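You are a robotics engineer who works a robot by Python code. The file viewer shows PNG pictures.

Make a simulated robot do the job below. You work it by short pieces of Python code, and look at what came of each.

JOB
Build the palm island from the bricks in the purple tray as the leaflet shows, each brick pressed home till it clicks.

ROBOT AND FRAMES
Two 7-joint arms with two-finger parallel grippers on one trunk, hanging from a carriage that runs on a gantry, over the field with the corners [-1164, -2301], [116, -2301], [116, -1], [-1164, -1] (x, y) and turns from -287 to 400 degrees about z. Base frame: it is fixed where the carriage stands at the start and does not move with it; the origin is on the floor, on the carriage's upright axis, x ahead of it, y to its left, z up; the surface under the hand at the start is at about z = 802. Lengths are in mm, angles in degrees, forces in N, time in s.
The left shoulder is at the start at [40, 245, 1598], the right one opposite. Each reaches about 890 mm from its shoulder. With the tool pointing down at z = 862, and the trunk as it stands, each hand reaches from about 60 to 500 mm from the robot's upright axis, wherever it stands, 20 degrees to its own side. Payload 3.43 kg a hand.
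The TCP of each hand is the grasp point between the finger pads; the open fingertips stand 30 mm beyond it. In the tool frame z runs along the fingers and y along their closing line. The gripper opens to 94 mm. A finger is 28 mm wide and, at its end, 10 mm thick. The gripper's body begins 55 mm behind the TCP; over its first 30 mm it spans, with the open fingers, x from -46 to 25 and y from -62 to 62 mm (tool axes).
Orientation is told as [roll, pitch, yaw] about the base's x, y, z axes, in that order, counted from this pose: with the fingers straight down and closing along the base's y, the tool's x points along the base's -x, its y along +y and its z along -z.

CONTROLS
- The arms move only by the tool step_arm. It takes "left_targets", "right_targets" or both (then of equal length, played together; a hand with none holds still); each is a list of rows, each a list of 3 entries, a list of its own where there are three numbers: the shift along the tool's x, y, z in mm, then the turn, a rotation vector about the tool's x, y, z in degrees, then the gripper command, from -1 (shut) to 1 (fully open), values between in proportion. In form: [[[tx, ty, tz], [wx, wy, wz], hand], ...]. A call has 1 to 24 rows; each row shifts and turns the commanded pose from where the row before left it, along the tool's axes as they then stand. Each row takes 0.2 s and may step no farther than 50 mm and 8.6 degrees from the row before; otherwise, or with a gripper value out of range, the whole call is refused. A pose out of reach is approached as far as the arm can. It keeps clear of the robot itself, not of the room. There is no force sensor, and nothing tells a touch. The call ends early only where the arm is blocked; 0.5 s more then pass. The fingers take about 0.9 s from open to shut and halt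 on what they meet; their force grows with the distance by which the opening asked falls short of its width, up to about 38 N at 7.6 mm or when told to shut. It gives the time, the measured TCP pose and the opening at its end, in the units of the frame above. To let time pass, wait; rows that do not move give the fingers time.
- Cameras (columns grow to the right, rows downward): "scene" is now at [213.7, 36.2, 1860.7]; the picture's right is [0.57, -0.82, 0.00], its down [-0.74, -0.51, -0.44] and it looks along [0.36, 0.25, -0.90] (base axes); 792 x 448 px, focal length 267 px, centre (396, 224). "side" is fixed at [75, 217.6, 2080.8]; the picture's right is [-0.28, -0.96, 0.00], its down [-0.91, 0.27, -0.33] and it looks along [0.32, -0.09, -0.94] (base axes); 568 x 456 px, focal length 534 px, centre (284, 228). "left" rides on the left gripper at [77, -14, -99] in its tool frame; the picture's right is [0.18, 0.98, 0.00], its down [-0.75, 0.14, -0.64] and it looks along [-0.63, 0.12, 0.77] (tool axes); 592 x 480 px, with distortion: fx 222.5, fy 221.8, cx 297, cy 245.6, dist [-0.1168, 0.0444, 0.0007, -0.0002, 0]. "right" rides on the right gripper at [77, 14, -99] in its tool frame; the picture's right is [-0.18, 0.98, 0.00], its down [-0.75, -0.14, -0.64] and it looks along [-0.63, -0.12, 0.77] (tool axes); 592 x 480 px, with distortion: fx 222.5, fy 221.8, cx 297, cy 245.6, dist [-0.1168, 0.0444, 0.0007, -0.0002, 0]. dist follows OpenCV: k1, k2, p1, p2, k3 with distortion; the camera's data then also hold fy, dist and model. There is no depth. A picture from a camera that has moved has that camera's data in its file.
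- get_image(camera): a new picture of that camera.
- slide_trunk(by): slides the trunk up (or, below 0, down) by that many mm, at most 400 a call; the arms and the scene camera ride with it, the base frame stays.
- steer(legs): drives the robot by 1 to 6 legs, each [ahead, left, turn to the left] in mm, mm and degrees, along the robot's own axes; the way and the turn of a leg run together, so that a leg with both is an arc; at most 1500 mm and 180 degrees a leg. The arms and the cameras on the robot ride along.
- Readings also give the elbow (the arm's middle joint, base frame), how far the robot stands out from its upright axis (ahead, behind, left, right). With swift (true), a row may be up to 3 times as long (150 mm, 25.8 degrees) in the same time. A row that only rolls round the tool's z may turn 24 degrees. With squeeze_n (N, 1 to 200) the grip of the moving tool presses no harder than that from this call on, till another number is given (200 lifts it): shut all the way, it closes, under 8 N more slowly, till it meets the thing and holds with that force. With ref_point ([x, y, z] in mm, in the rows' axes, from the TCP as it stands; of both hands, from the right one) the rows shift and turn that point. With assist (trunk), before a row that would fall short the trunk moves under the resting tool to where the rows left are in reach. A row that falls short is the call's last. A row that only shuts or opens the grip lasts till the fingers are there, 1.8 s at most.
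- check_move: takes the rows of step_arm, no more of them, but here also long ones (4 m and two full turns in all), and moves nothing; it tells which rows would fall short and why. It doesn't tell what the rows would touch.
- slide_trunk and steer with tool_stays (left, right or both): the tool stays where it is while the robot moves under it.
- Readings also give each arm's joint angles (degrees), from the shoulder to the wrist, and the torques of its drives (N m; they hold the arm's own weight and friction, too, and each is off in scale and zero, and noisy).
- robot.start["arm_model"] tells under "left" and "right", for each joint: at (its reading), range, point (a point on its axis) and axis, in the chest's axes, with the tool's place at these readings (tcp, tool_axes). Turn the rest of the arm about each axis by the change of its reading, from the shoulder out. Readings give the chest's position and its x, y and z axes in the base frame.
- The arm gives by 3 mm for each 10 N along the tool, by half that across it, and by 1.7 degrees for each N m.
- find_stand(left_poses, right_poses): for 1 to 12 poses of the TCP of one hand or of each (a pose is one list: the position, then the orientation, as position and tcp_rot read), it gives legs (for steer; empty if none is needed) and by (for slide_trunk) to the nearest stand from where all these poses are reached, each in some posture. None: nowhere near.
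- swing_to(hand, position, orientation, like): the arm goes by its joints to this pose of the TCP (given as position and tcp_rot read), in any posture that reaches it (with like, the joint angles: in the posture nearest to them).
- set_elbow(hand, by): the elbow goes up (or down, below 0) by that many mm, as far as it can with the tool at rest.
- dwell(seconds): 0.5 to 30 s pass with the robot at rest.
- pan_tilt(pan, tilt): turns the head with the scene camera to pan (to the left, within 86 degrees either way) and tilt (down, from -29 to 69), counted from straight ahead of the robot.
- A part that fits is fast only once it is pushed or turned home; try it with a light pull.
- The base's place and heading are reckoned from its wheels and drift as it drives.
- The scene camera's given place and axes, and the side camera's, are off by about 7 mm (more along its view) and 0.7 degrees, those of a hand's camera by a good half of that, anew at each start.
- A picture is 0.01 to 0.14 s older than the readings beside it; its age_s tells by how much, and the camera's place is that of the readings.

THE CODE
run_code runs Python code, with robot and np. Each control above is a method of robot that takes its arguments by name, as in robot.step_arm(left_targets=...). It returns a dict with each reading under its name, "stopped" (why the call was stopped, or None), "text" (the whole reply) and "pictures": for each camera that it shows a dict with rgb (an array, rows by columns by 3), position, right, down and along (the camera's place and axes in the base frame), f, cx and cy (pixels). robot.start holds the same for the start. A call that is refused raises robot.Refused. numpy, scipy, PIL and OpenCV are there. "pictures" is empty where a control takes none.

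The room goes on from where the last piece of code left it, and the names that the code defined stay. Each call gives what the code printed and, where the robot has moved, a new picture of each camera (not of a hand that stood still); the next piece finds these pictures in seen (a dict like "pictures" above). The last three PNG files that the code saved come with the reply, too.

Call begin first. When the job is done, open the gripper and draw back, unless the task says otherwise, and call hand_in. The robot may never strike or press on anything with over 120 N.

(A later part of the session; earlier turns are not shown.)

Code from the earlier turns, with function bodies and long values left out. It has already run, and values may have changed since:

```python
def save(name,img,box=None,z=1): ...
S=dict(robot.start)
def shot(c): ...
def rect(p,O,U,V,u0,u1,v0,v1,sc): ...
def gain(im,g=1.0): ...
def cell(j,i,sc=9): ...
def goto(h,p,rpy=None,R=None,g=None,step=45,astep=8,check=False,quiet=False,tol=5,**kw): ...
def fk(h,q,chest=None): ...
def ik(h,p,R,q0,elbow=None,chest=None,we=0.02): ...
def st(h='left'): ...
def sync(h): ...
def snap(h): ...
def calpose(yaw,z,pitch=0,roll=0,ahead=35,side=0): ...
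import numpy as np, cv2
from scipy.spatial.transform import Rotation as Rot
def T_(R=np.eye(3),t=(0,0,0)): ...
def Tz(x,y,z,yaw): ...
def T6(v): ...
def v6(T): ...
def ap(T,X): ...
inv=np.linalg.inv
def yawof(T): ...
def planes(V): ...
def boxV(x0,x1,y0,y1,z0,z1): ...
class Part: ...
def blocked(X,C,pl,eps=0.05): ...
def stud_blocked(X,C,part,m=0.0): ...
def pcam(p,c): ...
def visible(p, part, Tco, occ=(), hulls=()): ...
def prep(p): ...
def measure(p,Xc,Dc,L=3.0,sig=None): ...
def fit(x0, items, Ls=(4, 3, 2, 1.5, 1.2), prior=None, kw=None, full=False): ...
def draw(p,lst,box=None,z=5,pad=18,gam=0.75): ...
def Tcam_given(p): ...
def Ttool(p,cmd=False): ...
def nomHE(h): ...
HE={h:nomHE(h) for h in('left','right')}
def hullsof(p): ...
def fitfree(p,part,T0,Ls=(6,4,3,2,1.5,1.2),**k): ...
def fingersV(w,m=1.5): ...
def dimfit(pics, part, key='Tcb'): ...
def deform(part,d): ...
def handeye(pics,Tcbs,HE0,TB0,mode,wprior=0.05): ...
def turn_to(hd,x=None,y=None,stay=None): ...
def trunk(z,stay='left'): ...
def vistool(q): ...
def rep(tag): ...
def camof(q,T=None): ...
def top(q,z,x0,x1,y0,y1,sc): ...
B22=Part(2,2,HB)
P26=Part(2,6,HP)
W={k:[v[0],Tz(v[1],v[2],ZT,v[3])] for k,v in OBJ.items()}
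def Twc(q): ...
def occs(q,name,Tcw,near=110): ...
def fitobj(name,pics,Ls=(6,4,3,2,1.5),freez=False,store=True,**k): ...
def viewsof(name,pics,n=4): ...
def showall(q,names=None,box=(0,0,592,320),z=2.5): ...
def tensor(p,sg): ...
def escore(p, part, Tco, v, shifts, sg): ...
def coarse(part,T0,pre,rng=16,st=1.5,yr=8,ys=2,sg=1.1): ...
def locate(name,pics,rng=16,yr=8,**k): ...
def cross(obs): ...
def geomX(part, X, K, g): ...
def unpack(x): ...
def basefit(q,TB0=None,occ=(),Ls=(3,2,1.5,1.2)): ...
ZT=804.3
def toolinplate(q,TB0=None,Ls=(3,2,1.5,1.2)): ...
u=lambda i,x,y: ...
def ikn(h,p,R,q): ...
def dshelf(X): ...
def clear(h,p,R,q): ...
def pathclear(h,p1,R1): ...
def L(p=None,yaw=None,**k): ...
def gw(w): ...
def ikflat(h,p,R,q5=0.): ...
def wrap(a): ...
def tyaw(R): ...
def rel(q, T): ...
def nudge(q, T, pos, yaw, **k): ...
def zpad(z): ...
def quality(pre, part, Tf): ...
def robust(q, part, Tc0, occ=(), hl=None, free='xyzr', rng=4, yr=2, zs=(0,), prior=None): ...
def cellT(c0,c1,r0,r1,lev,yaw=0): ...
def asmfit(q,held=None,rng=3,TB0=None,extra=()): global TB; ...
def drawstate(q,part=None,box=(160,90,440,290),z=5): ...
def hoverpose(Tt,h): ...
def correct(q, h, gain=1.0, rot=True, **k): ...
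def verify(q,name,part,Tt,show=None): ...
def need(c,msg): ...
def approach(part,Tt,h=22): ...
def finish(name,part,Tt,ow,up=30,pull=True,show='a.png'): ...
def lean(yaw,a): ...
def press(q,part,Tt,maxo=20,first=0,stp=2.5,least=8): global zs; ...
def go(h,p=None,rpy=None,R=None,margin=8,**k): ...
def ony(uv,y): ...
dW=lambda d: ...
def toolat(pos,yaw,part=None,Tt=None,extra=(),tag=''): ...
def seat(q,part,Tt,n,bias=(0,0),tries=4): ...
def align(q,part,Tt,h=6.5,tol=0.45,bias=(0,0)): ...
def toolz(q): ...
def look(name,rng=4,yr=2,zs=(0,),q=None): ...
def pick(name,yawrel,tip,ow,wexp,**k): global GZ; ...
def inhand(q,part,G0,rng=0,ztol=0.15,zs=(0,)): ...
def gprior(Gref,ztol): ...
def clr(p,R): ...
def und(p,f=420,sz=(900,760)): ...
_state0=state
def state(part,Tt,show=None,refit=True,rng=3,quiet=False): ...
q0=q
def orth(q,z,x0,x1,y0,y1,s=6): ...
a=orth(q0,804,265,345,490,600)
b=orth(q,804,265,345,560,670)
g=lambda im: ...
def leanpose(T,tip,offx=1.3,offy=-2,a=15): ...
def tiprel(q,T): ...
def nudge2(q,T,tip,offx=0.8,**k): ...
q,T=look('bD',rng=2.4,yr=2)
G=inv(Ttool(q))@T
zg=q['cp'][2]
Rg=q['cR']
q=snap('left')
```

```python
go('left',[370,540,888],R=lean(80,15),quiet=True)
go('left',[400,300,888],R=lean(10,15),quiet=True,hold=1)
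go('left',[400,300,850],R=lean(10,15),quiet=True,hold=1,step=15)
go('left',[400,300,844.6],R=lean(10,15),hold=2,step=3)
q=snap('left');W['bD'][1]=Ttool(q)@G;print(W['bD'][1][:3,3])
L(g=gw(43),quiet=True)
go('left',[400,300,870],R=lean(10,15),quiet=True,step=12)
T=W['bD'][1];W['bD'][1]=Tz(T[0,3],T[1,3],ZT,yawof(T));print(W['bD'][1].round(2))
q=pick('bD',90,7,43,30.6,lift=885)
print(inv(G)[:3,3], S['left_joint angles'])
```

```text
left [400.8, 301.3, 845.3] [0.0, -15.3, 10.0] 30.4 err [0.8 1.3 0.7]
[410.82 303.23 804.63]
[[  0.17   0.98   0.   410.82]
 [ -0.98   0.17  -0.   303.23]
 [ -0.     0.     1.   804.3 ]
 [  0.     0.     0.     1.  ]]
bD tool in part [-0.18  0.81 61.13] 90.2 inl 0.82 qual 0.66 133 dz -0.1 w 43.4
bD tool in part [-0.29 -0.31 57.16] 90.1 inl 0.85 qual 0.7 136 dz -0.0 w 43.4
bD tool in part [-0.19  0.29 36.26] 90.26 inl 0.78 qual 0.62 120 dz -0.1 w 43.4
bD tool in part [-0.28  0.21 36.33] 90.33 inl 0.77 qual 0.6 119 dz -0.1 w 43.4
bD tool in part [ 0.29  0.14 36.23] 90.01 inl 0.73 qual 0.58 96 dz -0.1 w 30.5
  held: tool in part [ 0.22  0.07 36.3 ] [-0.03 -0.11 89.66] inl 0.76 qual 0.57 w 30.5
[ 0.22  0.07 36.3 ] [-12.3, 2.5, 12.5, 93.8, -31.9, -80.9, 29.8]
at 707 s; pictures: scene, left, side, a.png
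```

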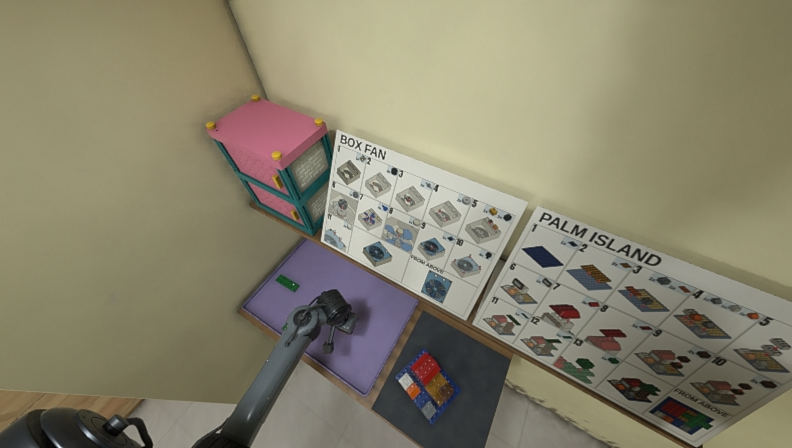

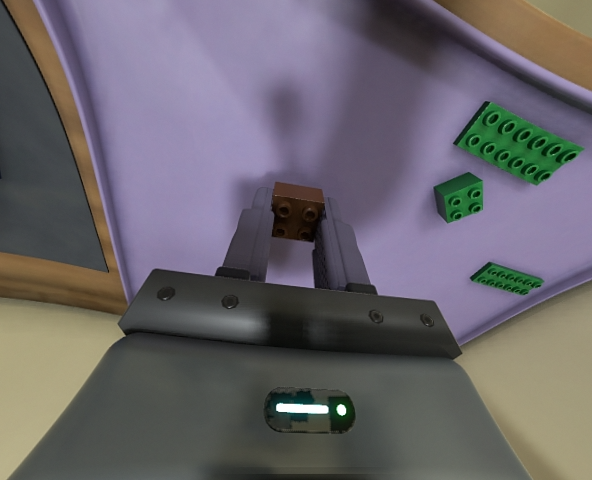

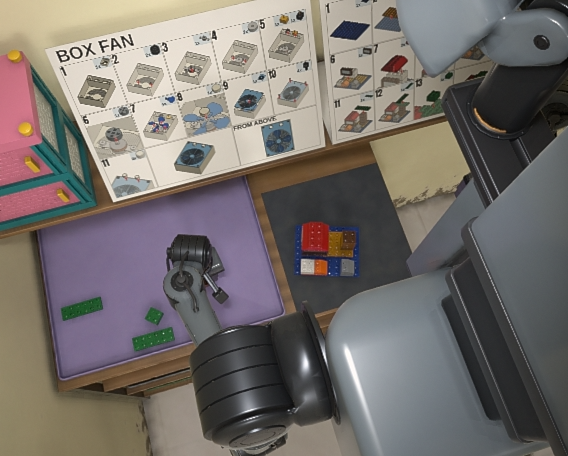

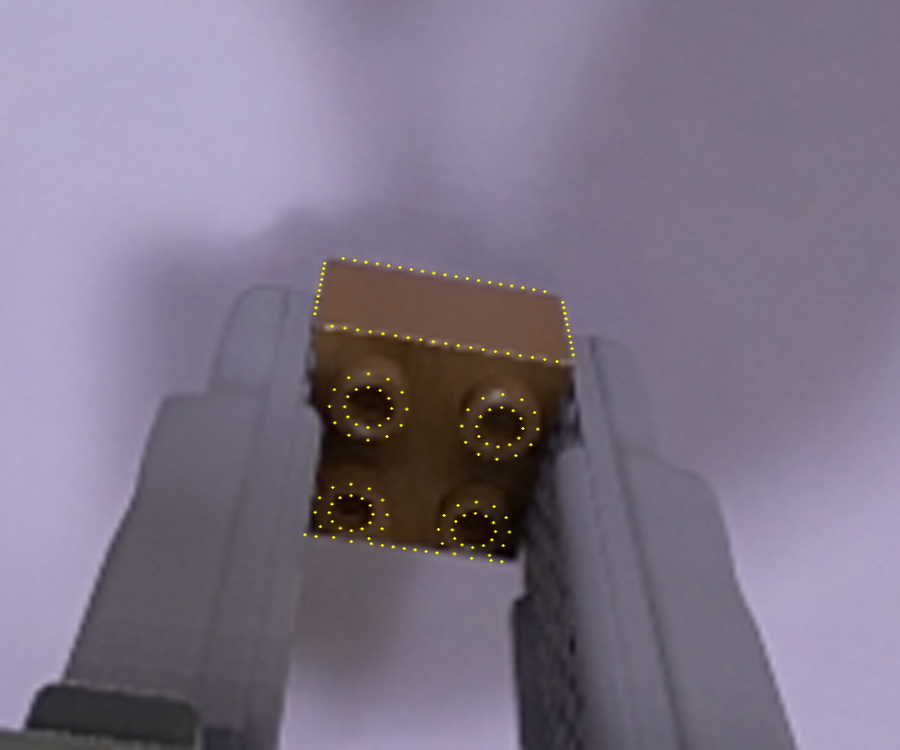

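```python
L([400,260,940],-10,quiet=True)
Tt=cellT(7,8,4,5,10,-90)
q=approach(B22,Tt,h=22)
q=align(q,B22,Tt,tol=0.5)
ok,q=seat(q,B22,Tt,4,tries=2)
print(ok)
save('a.png',drawstate(q,B22))
```

```text
err [-1.67  0.62 22.61] rot [-0.19 -0.27 -0.25] | inl 0.89 1166 None | grip [ 0.22  0.07 36.3 ] | cmd z 931.0 base [412.2   1.5] -18.21 tq [9.09, 8.92]
err [-0.09  0.5   9.25] rot [-0.14 -0.31  0.26] | inl 0.91 1096 None | grip [ 0.22  0.07 36.3 ] | cmd z 917.9 base [411.41   0.53] -18.12 tq [8.77, 9.54]
err [-0.46 -0.04  6.52] rot [-0.15 -0.28  0.24] | inl 0.91 1081 None | grip [ 0.22  0.07 36.3 ] | cmd z 915.1 base [410.43   0.31] -18.20 tq [9.13, 9.59]
err [-0.25  0.05  3.28] rot [-0.17 -0.23  0.21] | inl 0.9 1089 None | grip [ 0.22  0.07 36.3 ] | cmd z 910.6 base [410.94   0.24] -18.17 tq [8.85, 7.97]
  0.0 err [-0.21  0.05  3.1 ] rot [-0.17 -0.19  0.2 ] | inl 0.91 1091 None | grip [ 0.22  0.07 36.3 ] | cmd z 908.6 base [411.04   0.13] -18.16 tq [8.11, 7.13]
 -2.5 err [-0.14  0.03  1.22] rot [-0.14 -0.11  0.19] | inl 0.88 1064 None | grip [ 0.22  0.07 36.3 ] | cmd z 906.1 base [410.65   0.51] -18.25 tq [7.88, 6.66]
 -5.0 err [-0.02  0.04  0.19] rot [-0.1  -0.09  0.2 ] | inl 0.9 1070 None | grip [ 0.22  0.07 36.3 ] | cmd z 903.6 base [411.99   0.92] -18.16 tq [7.05, 5.65]
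 -8.0 err [-0.    0.05  0.15] rot [-0.13 -0.05  0.21] | inl 0.9 1056 None | grip [ 0.22  0.07 36.3 ] | cmd z 900.6 base [412.03   0.94] -18.17 tq [6.25, 2.83]
eased err [-0.15  0.11  0.18] rot [-0.17 -0.21  0.2 ] | inl 0.9 1061 None | grip [ 0.22  0.07 36.3 ] | cmd z 908.3 base [412.11   1.27] -18.16 tq [8.87, 7.61]
CLICK
True
at 719 s; pictures: scene, left, side, a.png
```

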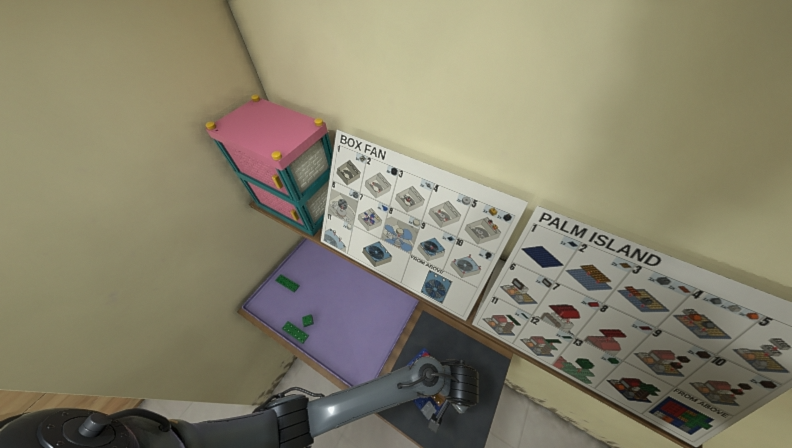

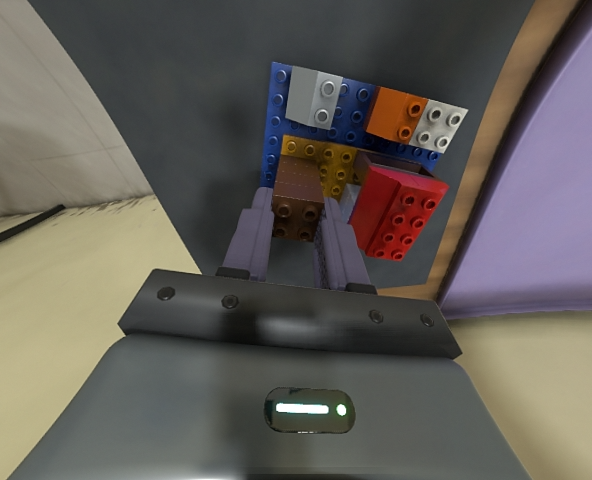

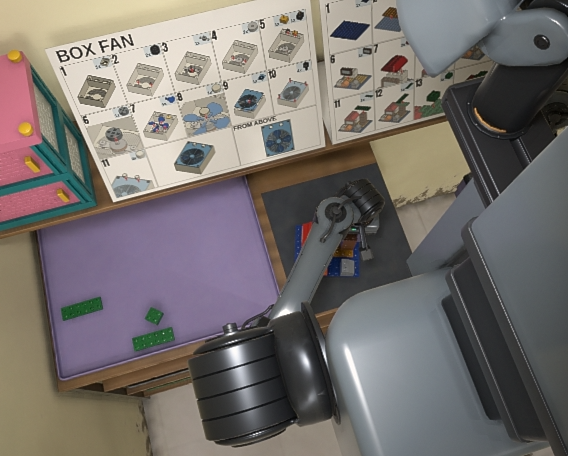

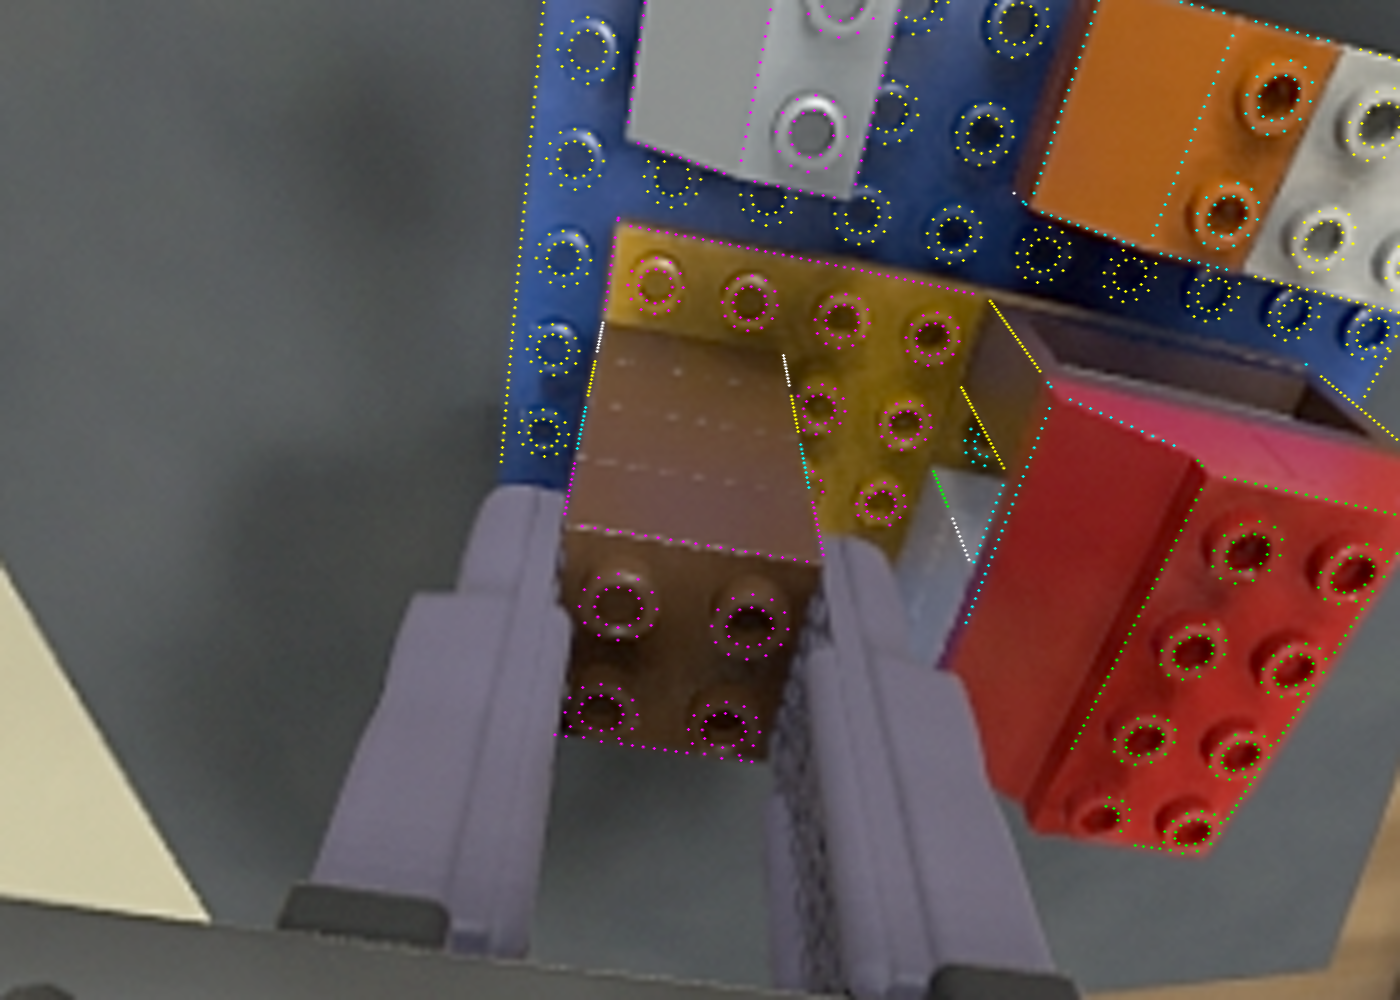

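```python
finish('bD',B22,Tt,42,up=32,pull=False,show='b.png')
L([395,250,942],20,quiet=True)
L([400,500,895],91,g=gw(38),quiet=True)
for z in (866,841): print(clr([436.8,608.5,z],lean(91,0)))
L([425,580,872],91,quiet=True)
q=pick('gp2',90,7.2,38,24.4,hover=864,lift=875)
print(inv(G)[:3,3], S['left_joint angles'])
```

```text
verify bD err [-0.34  0.06 -0.2 ] [-0.3   0.59  0.14] inl 0.89 0.8 0.59
(array([42.1, 29.5]), 0.15, array([ 14.,  16.,  45.,  52.,  -4., -73.,  48.]))
(array([59.5, 29.5]), 0.01, array([ 16.,  18.,  44.,  44.,  -4., -68.,  47.]))
gp2 tool in part [-0.71  0.1  60.92] 89.78 inl 0.93 qual 0.77 325 dz -0.2 w 38.5
gp2 tool in part [-0.51 -0.45 43.48] 90.16 inl 0.94 qual 0.75 309 dz -0.2 w 38.5
gp2 tool in part [ 0.36  0.06 37.51] 90.16 inl 0.91 qual 0.73 307 dz -0.3 w 38.5
gp2 tool in part [ 0.12  0.02 37.39] 90.14 inl 0.87 qual 0.66 219 dz -0.2 w 24.3
  held: tool in part [ 0.3  -0.07 37.44] [ 0.14 -0.12 90.08] inl 0.9 qual 0.65 w 24.3
[ 0.3  -0.07 37.44] [13.1, 16.1, 45.4, 54.7, -6.5, -75.2, 50.0]
at 730 s; pictures: scene, left, side, b.png, a.png
```

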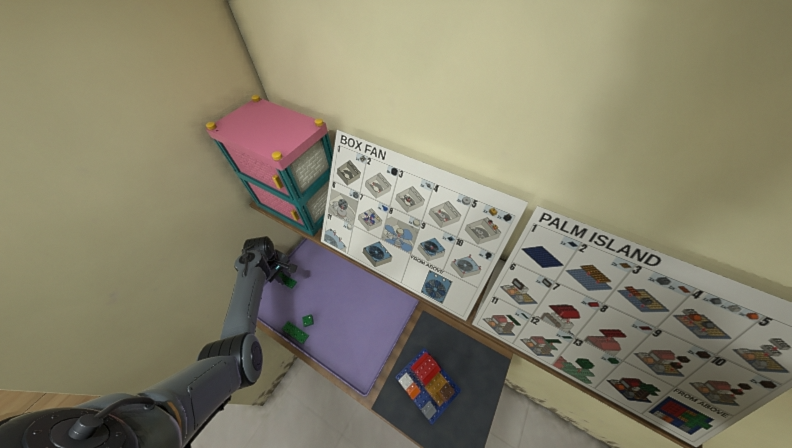

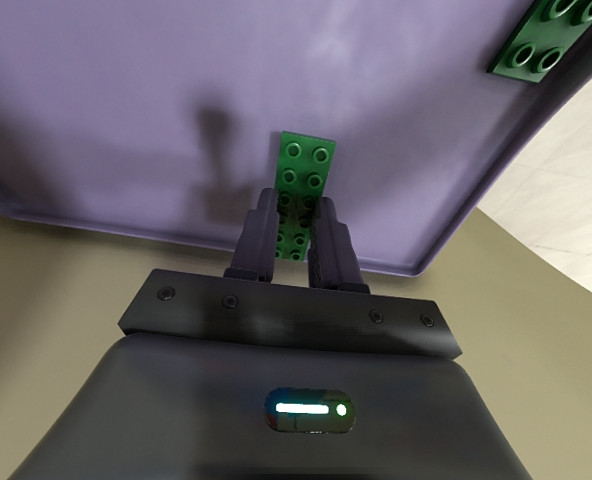

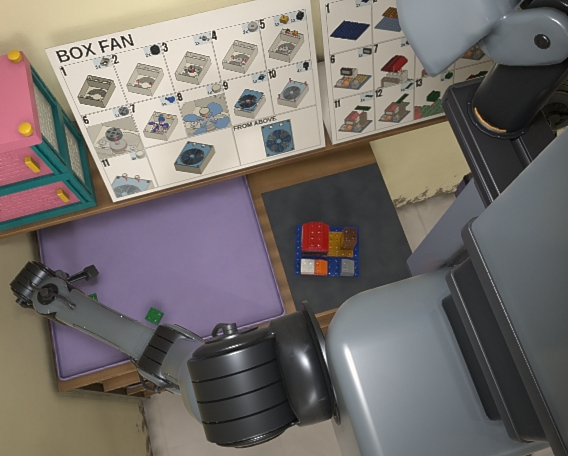

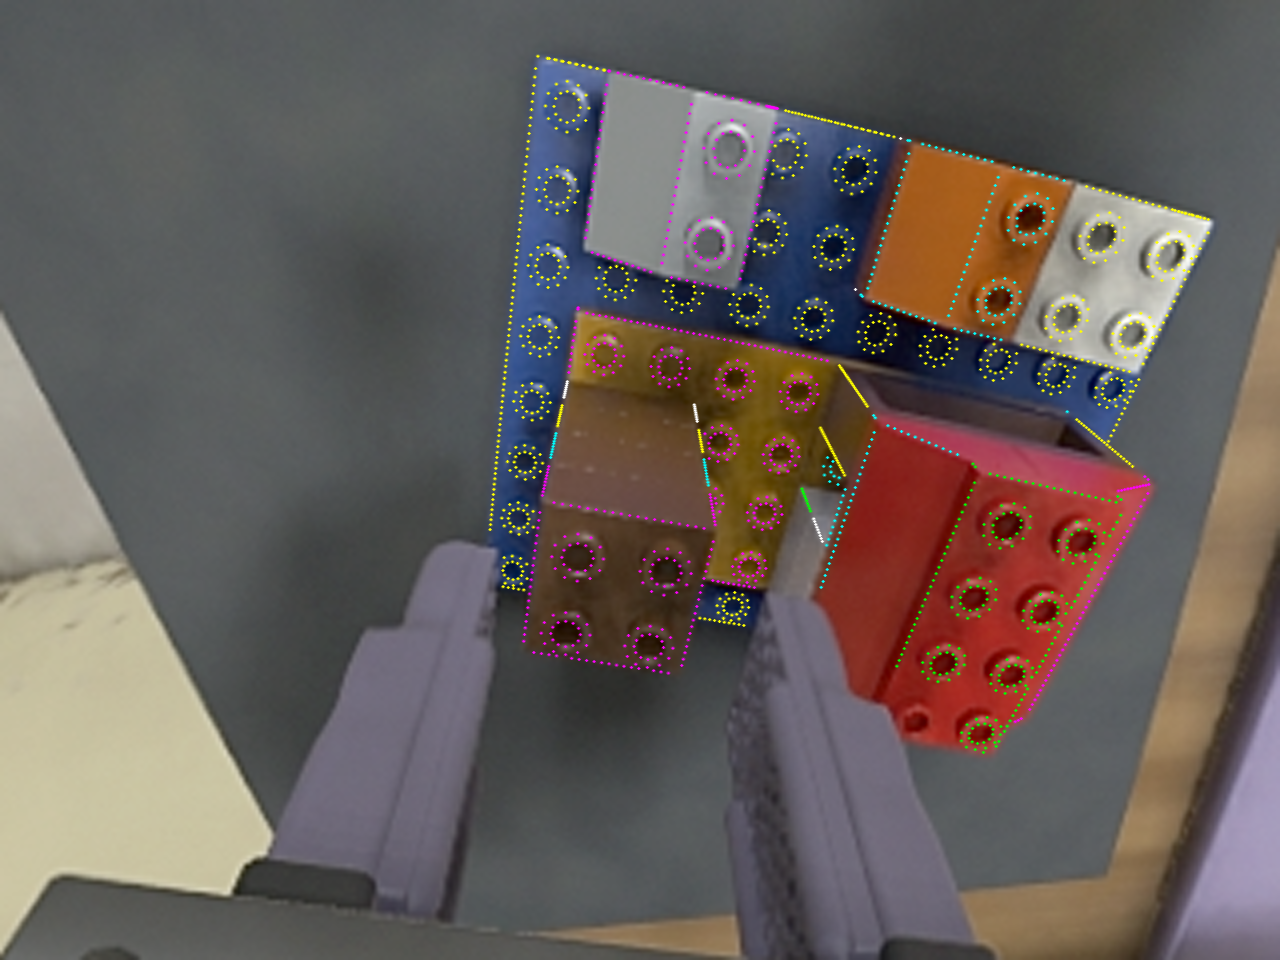

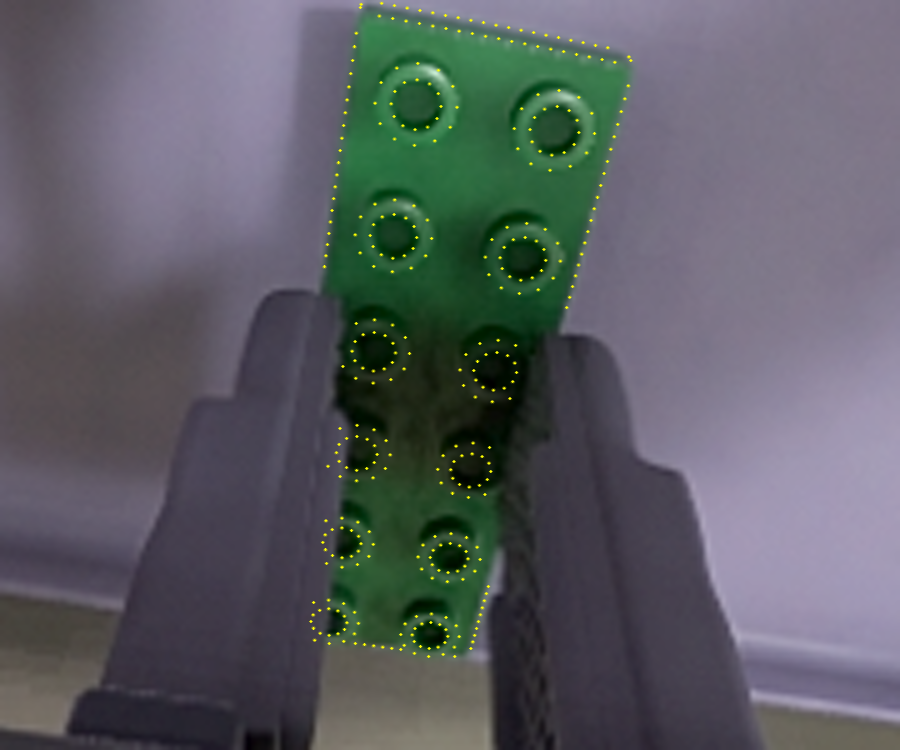

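```python
L([400,520,900],91,quiet=True)
L([390,330,930],30,quiet=True)
trunk(1520)
L([385,200,952],-50,quiet=True)
Tt=cellT(5,10,4,5,13,180)
p,R=hoverpose(Tt,20);print(p,tyaw(R))
L([385,120,952],tyaw(R))
print(S['left_joint angles'],clr([p[0],p[1],952],lean(tyaw(R),0)))
q=approach(P26,Tt,h=20)
q=align(q,P26,Tt,tol=0.45)
save('a.png',drawstate(q,P26,box=(150,30,450,280),z=4.5))
```

```text
trunk [69.1, -0.6, 1517.9] [391.1, 330.3, 928.2] [-15.0, -2.6, 20.4, 100.0, -28.8, -84.0, 38.3]
[410.74 -48.88 949.34] -108.03529943616321
left [384.8, 120.1, 952.7] [0.2, -0.2, -108.0] 24.3 err [-0.2  0.1  0.7]
[-6.4, 4.2, -13.3, 96.4, -71.4, -87.1, -22.9] (array([ 41.5, 446. ]), 0.13, array([ 11.,  -4., -39.,  77., -54., -85., -14.]))
err [ 0.22  0.76 19.93] rot [0.05 0.01 0.29] | inl 0.93 1095 None | grip [ 0.3  -0.07 37.44] | cmd z 949.7 base [411.22   0.38] -18.17 tq [10.26, 9.13]
err [ 0.27 -0.21  9.82] rot [-0.01 -0.02  0.22] | inl 0.93 1031 None | grip [ 0.3  -0.07 37.44] | cmd z 939.2 base [411.93   0.19] -18.20 tq [10.18, 9.12]
err [-0.5   0.76  6.71] rot [ 0.02 -0.04  0.22] | inl 0.93 1050 None | grip [ 0.3  -0.07 37.44] | cmd z 935.9 base [410.61   0.5 ] -18.21 tq [10.66, 8.66]
err [ 0.29 -0.02  6.78] rot [-0.02 -0.02  0.23] | inl 0.93 1006 None | grip [ 0.3  -0.07 37.44] | cmd z 935.7 base [411.48   0.32] -18.21 tq [10.93, 8.46]
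at 743 s; pictures: scene, right, left, side, a.png
```

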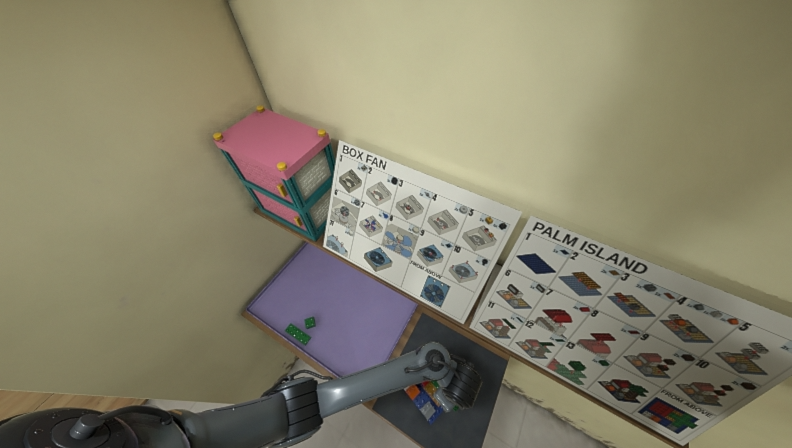

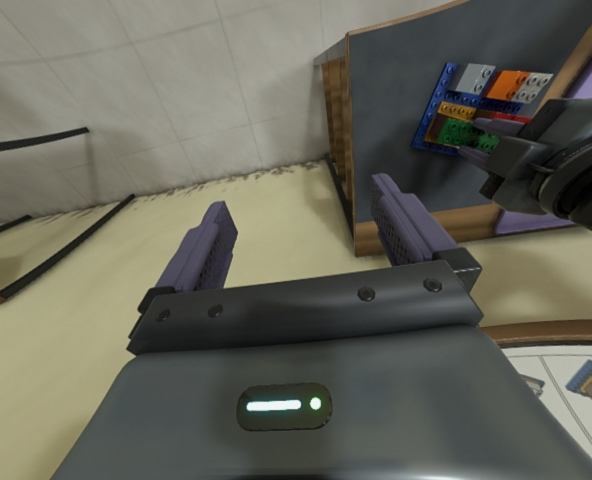

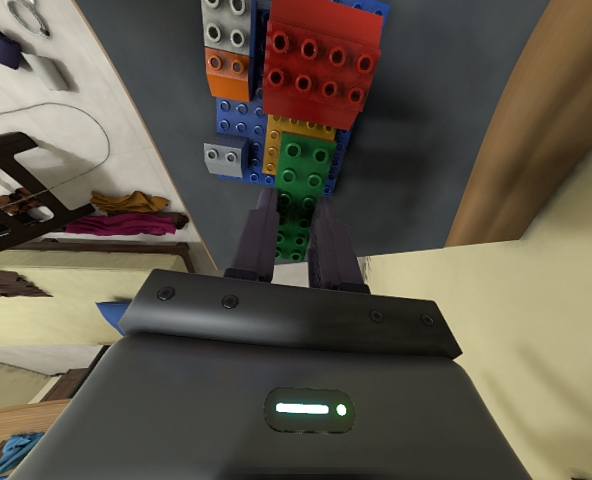

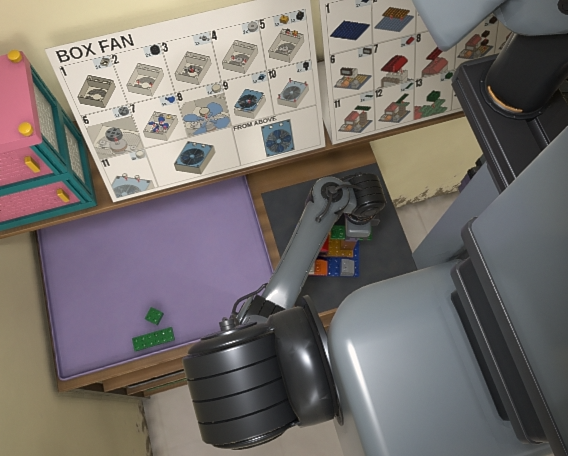

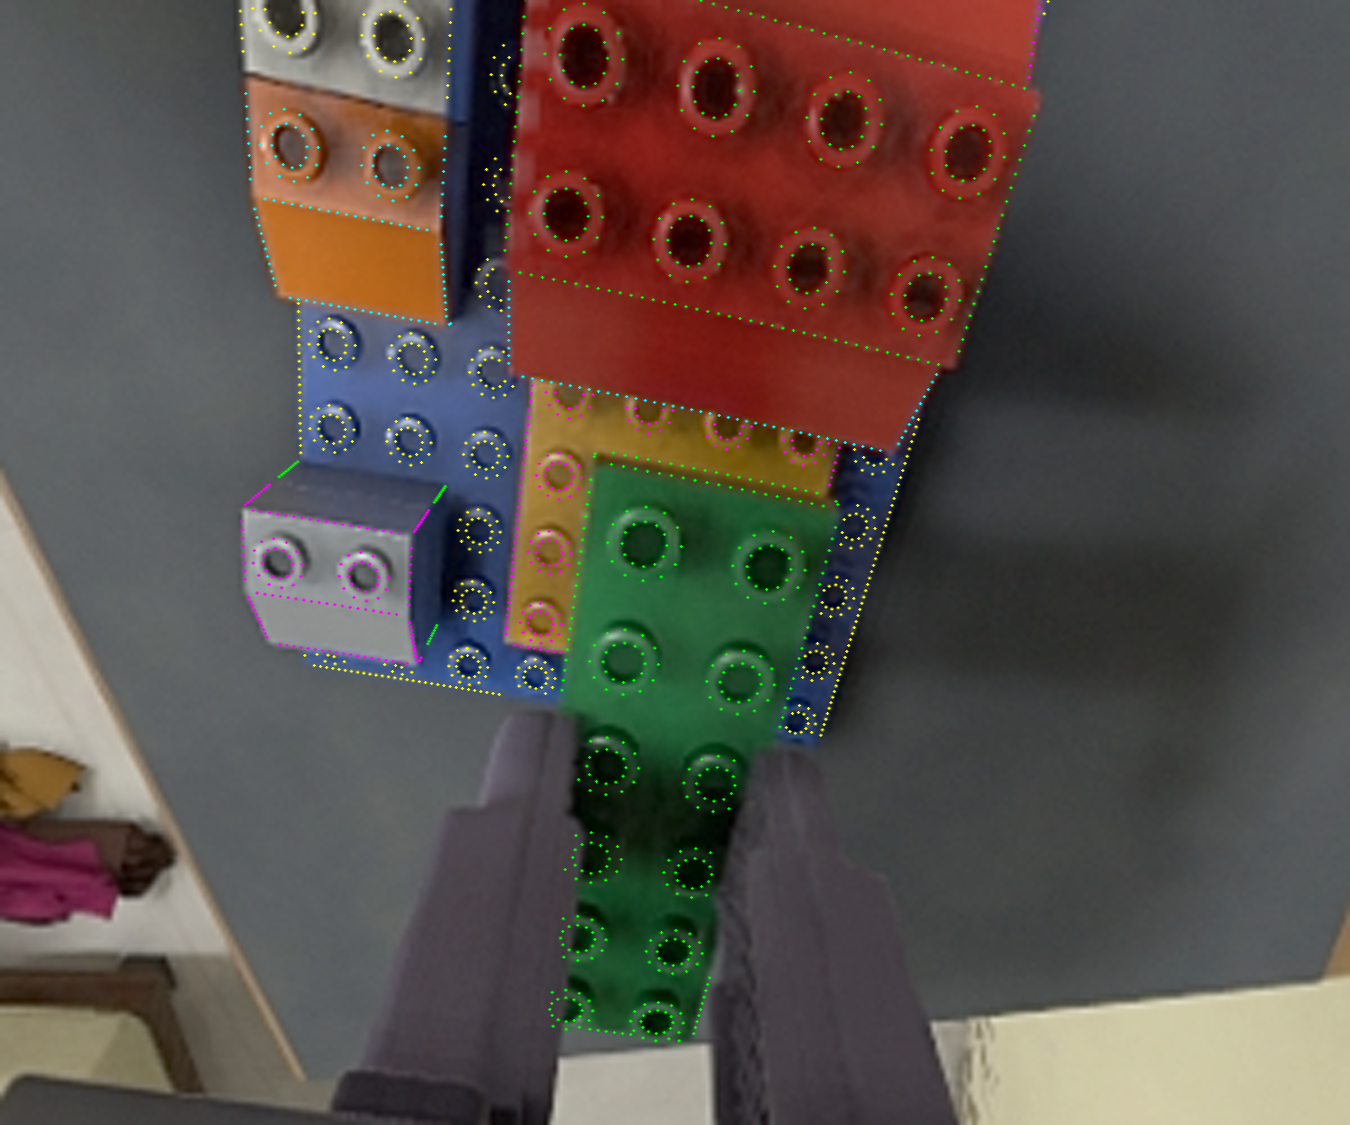

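```python
ok,q=seat(q,P26,Tt,4,tries=2)
print(ok)
q=_state0(P26,Tt,rng=1.5)
save('a.png',drawstate(q,P26,box=(150,30,450,280),z=4.5))
```

```text
err [ 0.62 -0.39  4.02] rot [-0.09  0.09  0.14] | inl 0.93 986 None | grip [ 0.3  -0.07 37.44] | cmd z 930.9 base [411.1   -0.01] -18.13 tq [9.35, 6.69]
  0.0 err [ 0.57 -0.45  4.01] rot [-0.1  -0.03  0.15] | inl 0.93 993 None | grip [ 0.3  -0.07 37.44] | cmd z 928.9 base [411.11  -0.06] -18.13 tq [8.42, 5.96]
 -2.5 err [ 0.72 -0.42  3.99] rot [-0.04 -0.07  0.12] | inl 0.93 1001 None | grip [ 0.3  -0.07 37.44] | cmd z 926.4 base [411.31  -0.2 ] -18.40 tq [6.85, 3.62]
 -5.0 err [ 1.48 -0.54  3.05] rot [ 0.02 -0.03  0.11] | inl 0.93 1008 None | grip [ 0.3  -0.07 37.44] | cmd z 923.9 base [411.21   1.72] -18.39 tq [6.44, 2.01]
 -7.5 err [ 0.88 -0.39 -0.99] rot [0.02 0.08 0.17] | inl 0.91 1000 None | grip [ 0.3  -0.07 37.44] | cmd z 921.4 base [410.98  -0.09] -18.36 tq [6.94, 3.61]
-10.5 err [ 1.18 -0.13 -1.14] rot [0.05 0.16 0.14] | inl 0.91 1048 None | grip [ 0.3  -0.07 37.44] | cmd z 918.4 base [410.95   0.06] -18.22 tq [6.16, 1.42]
eased err [ 0.56 -0.04 -1.01] rot [-0.04 -0.26  0.17] | inl 0.91 996 None | grip [ 0.3  -0.07 37.44] | cmd z 927.3 base [410.65  -0.11] -18.25 tq [9.96, 7.6]
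CLICK
True
err [ 0.54 -0.45 -0.76] rot [-0.4  -0.42  0.19] | inl 0.93 974 0.9 | grip [ 0.18 -0.24 37.19] | cmd z 927.3 base [410.65  -0.11] -18.24 tq [9.96, 7.6]
at 749 s; pictures: scene, left, side, a.png
```

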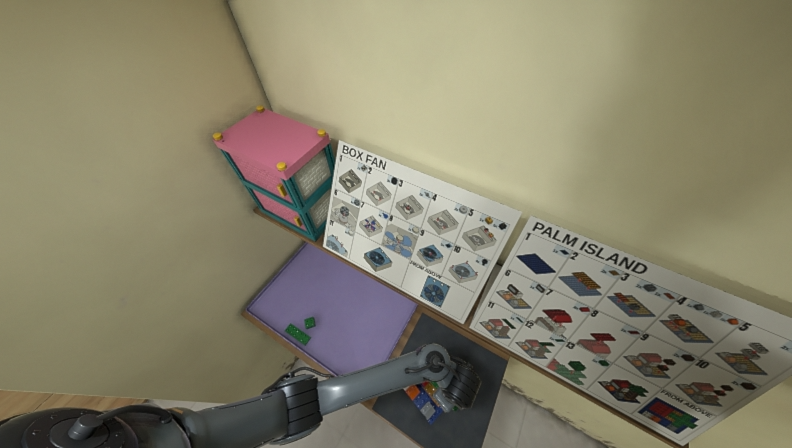

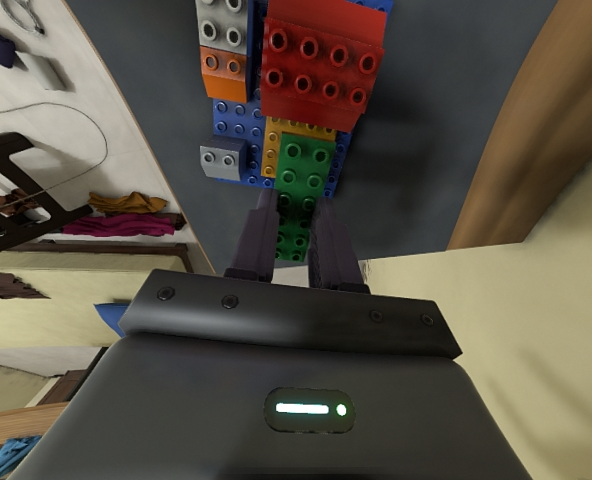

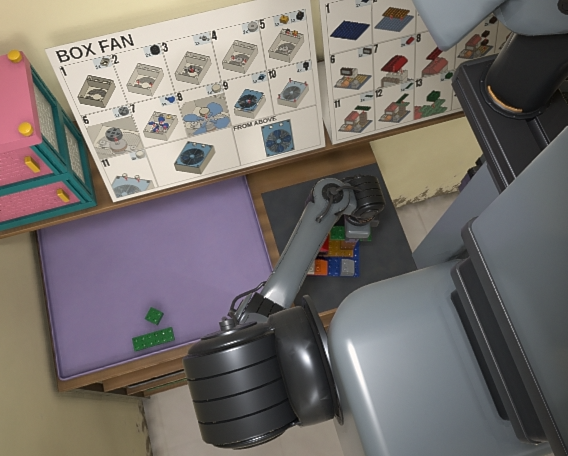

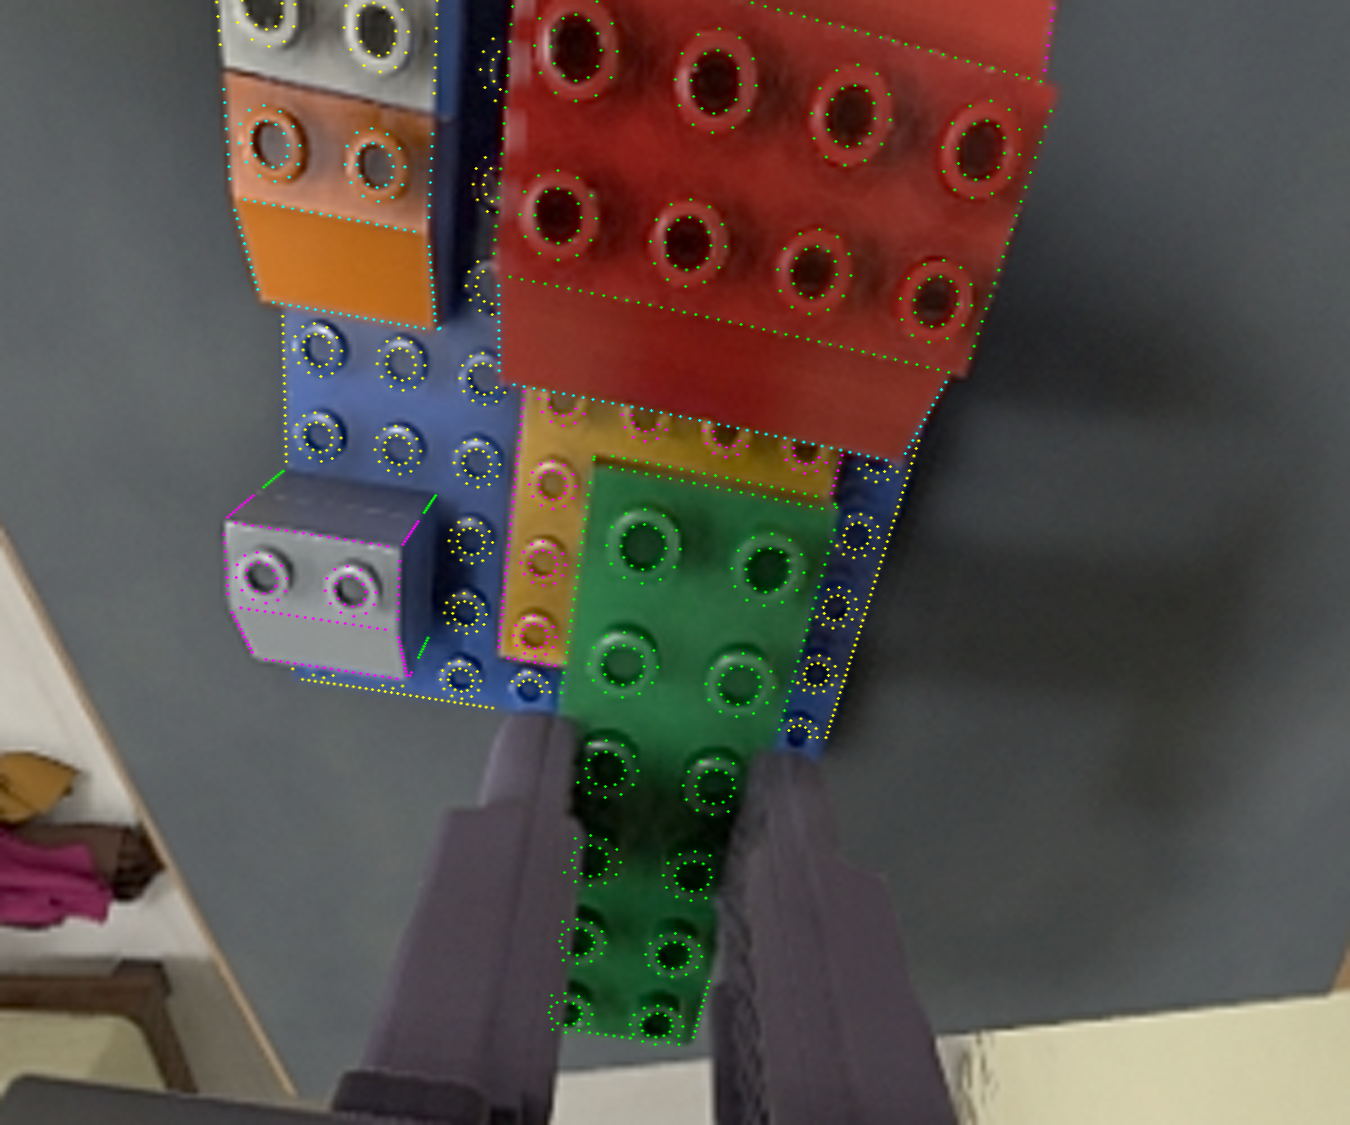

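```python
finish('gp2',P26,Tt,38,up=25,pull=False,show='b.png')
L([385,120,955],None,quiet=True)
L([385,250,945],-20,quiet=True)
L([330,440,900],90,g=gw(31),quiet=True)
L([318.2,459,866],90,hold=2)
q,T=look('gp1',rng=5,yr=2);print(T[:3,3],yawof(T))
q,T2=look('g22',rng=5,yr=3,q=q);print(T2[:3,3],yawof(T2))
print('g22 corners in gp1 frame',ap(inv(T)@T2,np.array([[16,16,0],[16,-16,0],[-16,16,0],[-16,-16,0.]])).round(1))
save('a.png',g(orth(q,804,265,400,400,520,s=5)))
```

```text
verify gp2 err [-2.57 -0.41 -0.66] [-0.63 -2.02  0.1 ] inl 0.92 0.93 0.77
left [318.4, 459.1, 866.0] [-0.2, 0.0, 90.0] 31.6 err [0.2 0.1 0. ]
gp1 tool in part [-1.11 -0.32 62.12] 89.74 inl 0.97 qual 0.8 286 dz 0.1 w 31.6
[319.51 459.43 803.88] 0.2571657840185278
g22 tool in part [-48.54 -23.29  62.16] 130.39 inl 0.94 qual 0.76 140 dz 0.0 w 31.6
[370.46 445.39 803.84] -40.38588610591823
g22 corners in gp1 frame [[ 73.4 -12.5  -0. ]
 [ 52.6 -36.8  -0. ]
 [ 49.2   8.3  -0. ]
 [ 28.3 -16.   -0. ]]
at 760 s; pictures: scene, left, side, b.png, a.png
```

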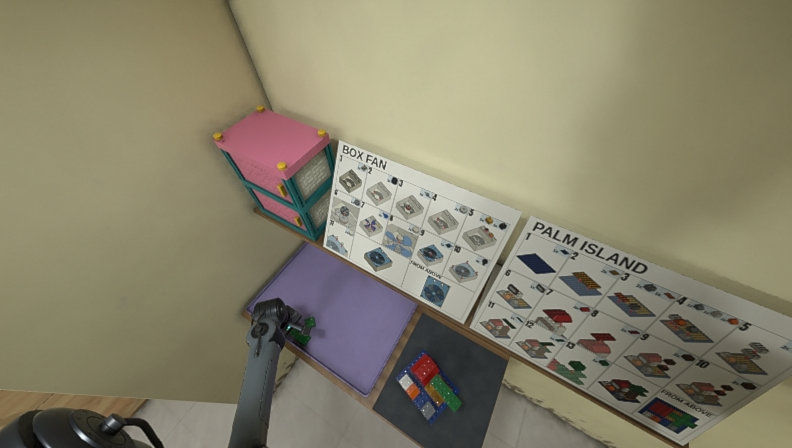

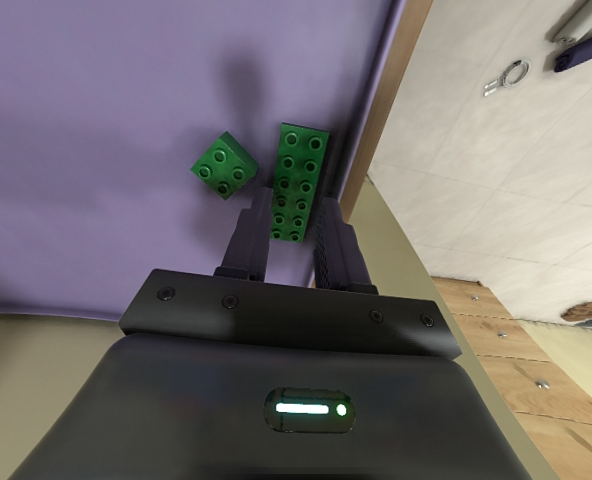

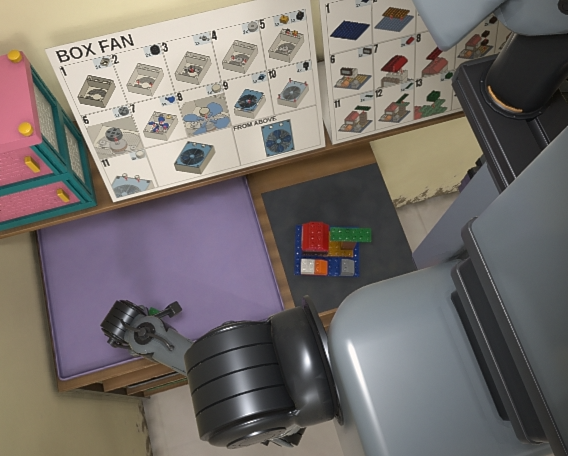

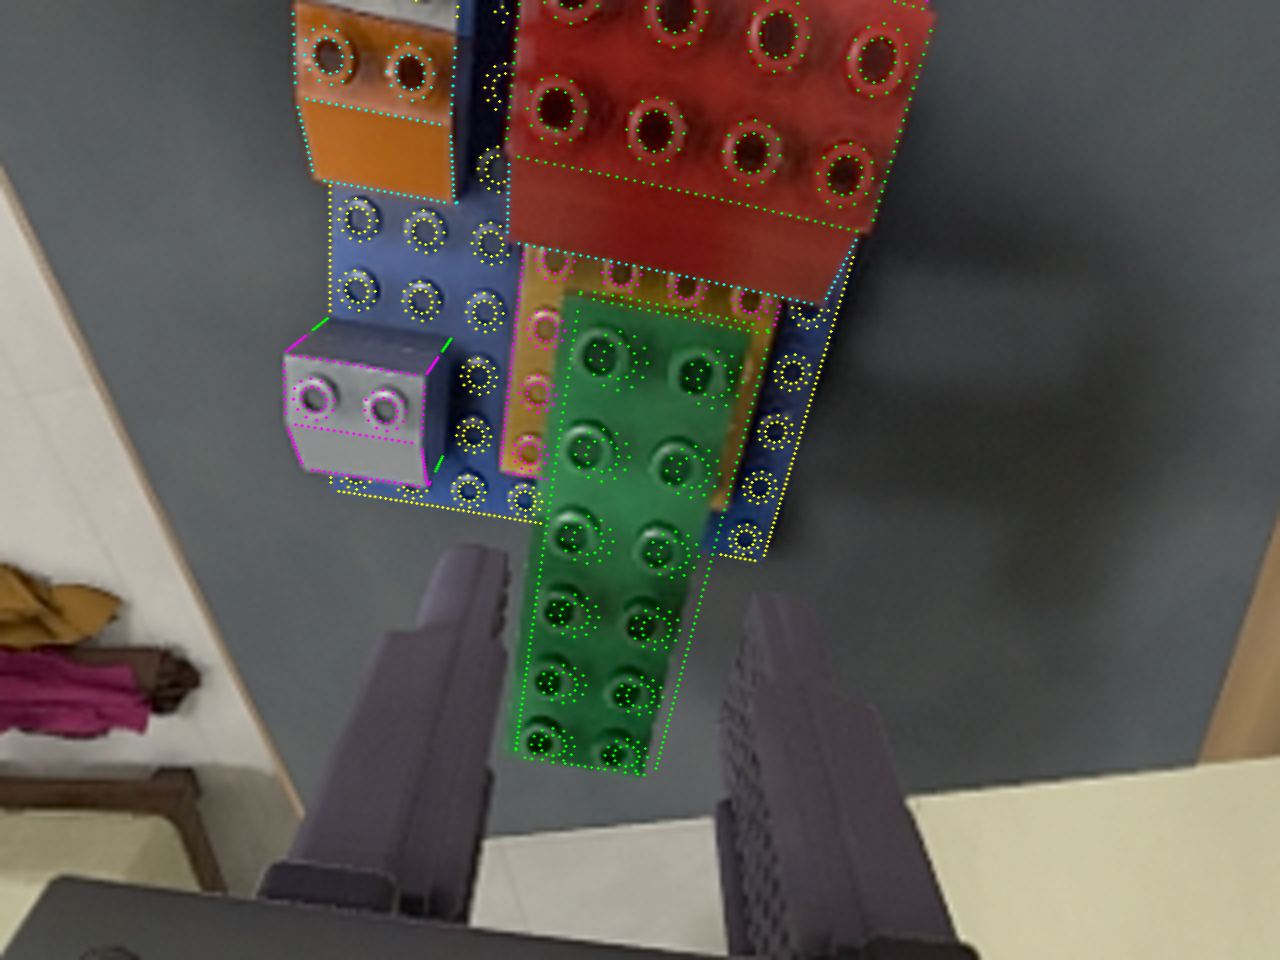

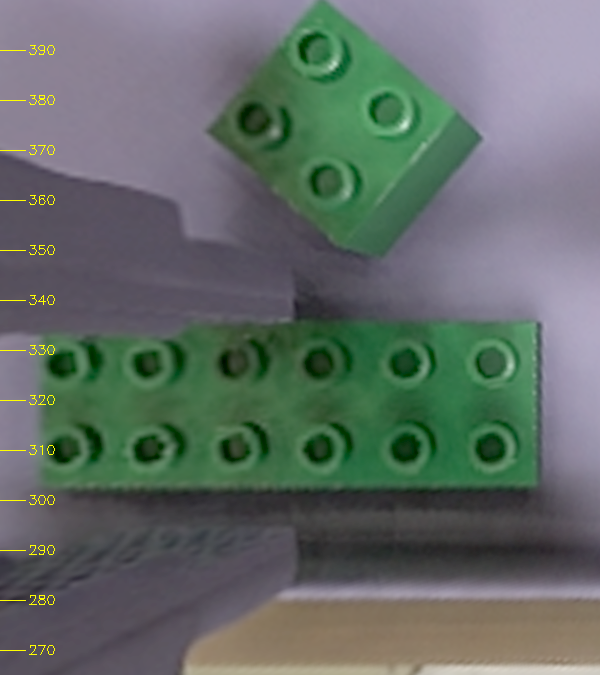

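```python
L([330,440,900],90,quiet=True)
print(S['right_position'],S['right_joint angles'],S['right_opening'] if 'right_opening' in S else '')
go('right',[370,-250,1020],R=lean(40,10),g=1,quiet=True)
go('right',[380,-160,960],R=lean(72,25),quiet=True)
go('right',[383,-135,890],R=lean(72,25),hold=2,step=25)
qr=snap('right');print(S['right_joint angles'])
save('a.png',qr['rgb'],box=(190,110,410,290),z=6)
```

```text
[370.9, -298.3, 1127.9] [52.1, 67.5, -74.1, 129.8, -83.6, -22.7, 149.0] 
right [383.3, -135.5, 889.2] [0.0, -24.9, 72.0] 94.0 err [ 0.3 -0.5 -0.8]
[33.1, 44.0, -91.9, 93.5, -22.6, -21.9, 39.8]
at 764 s; pictures: scene, right, left, side, a.png
```

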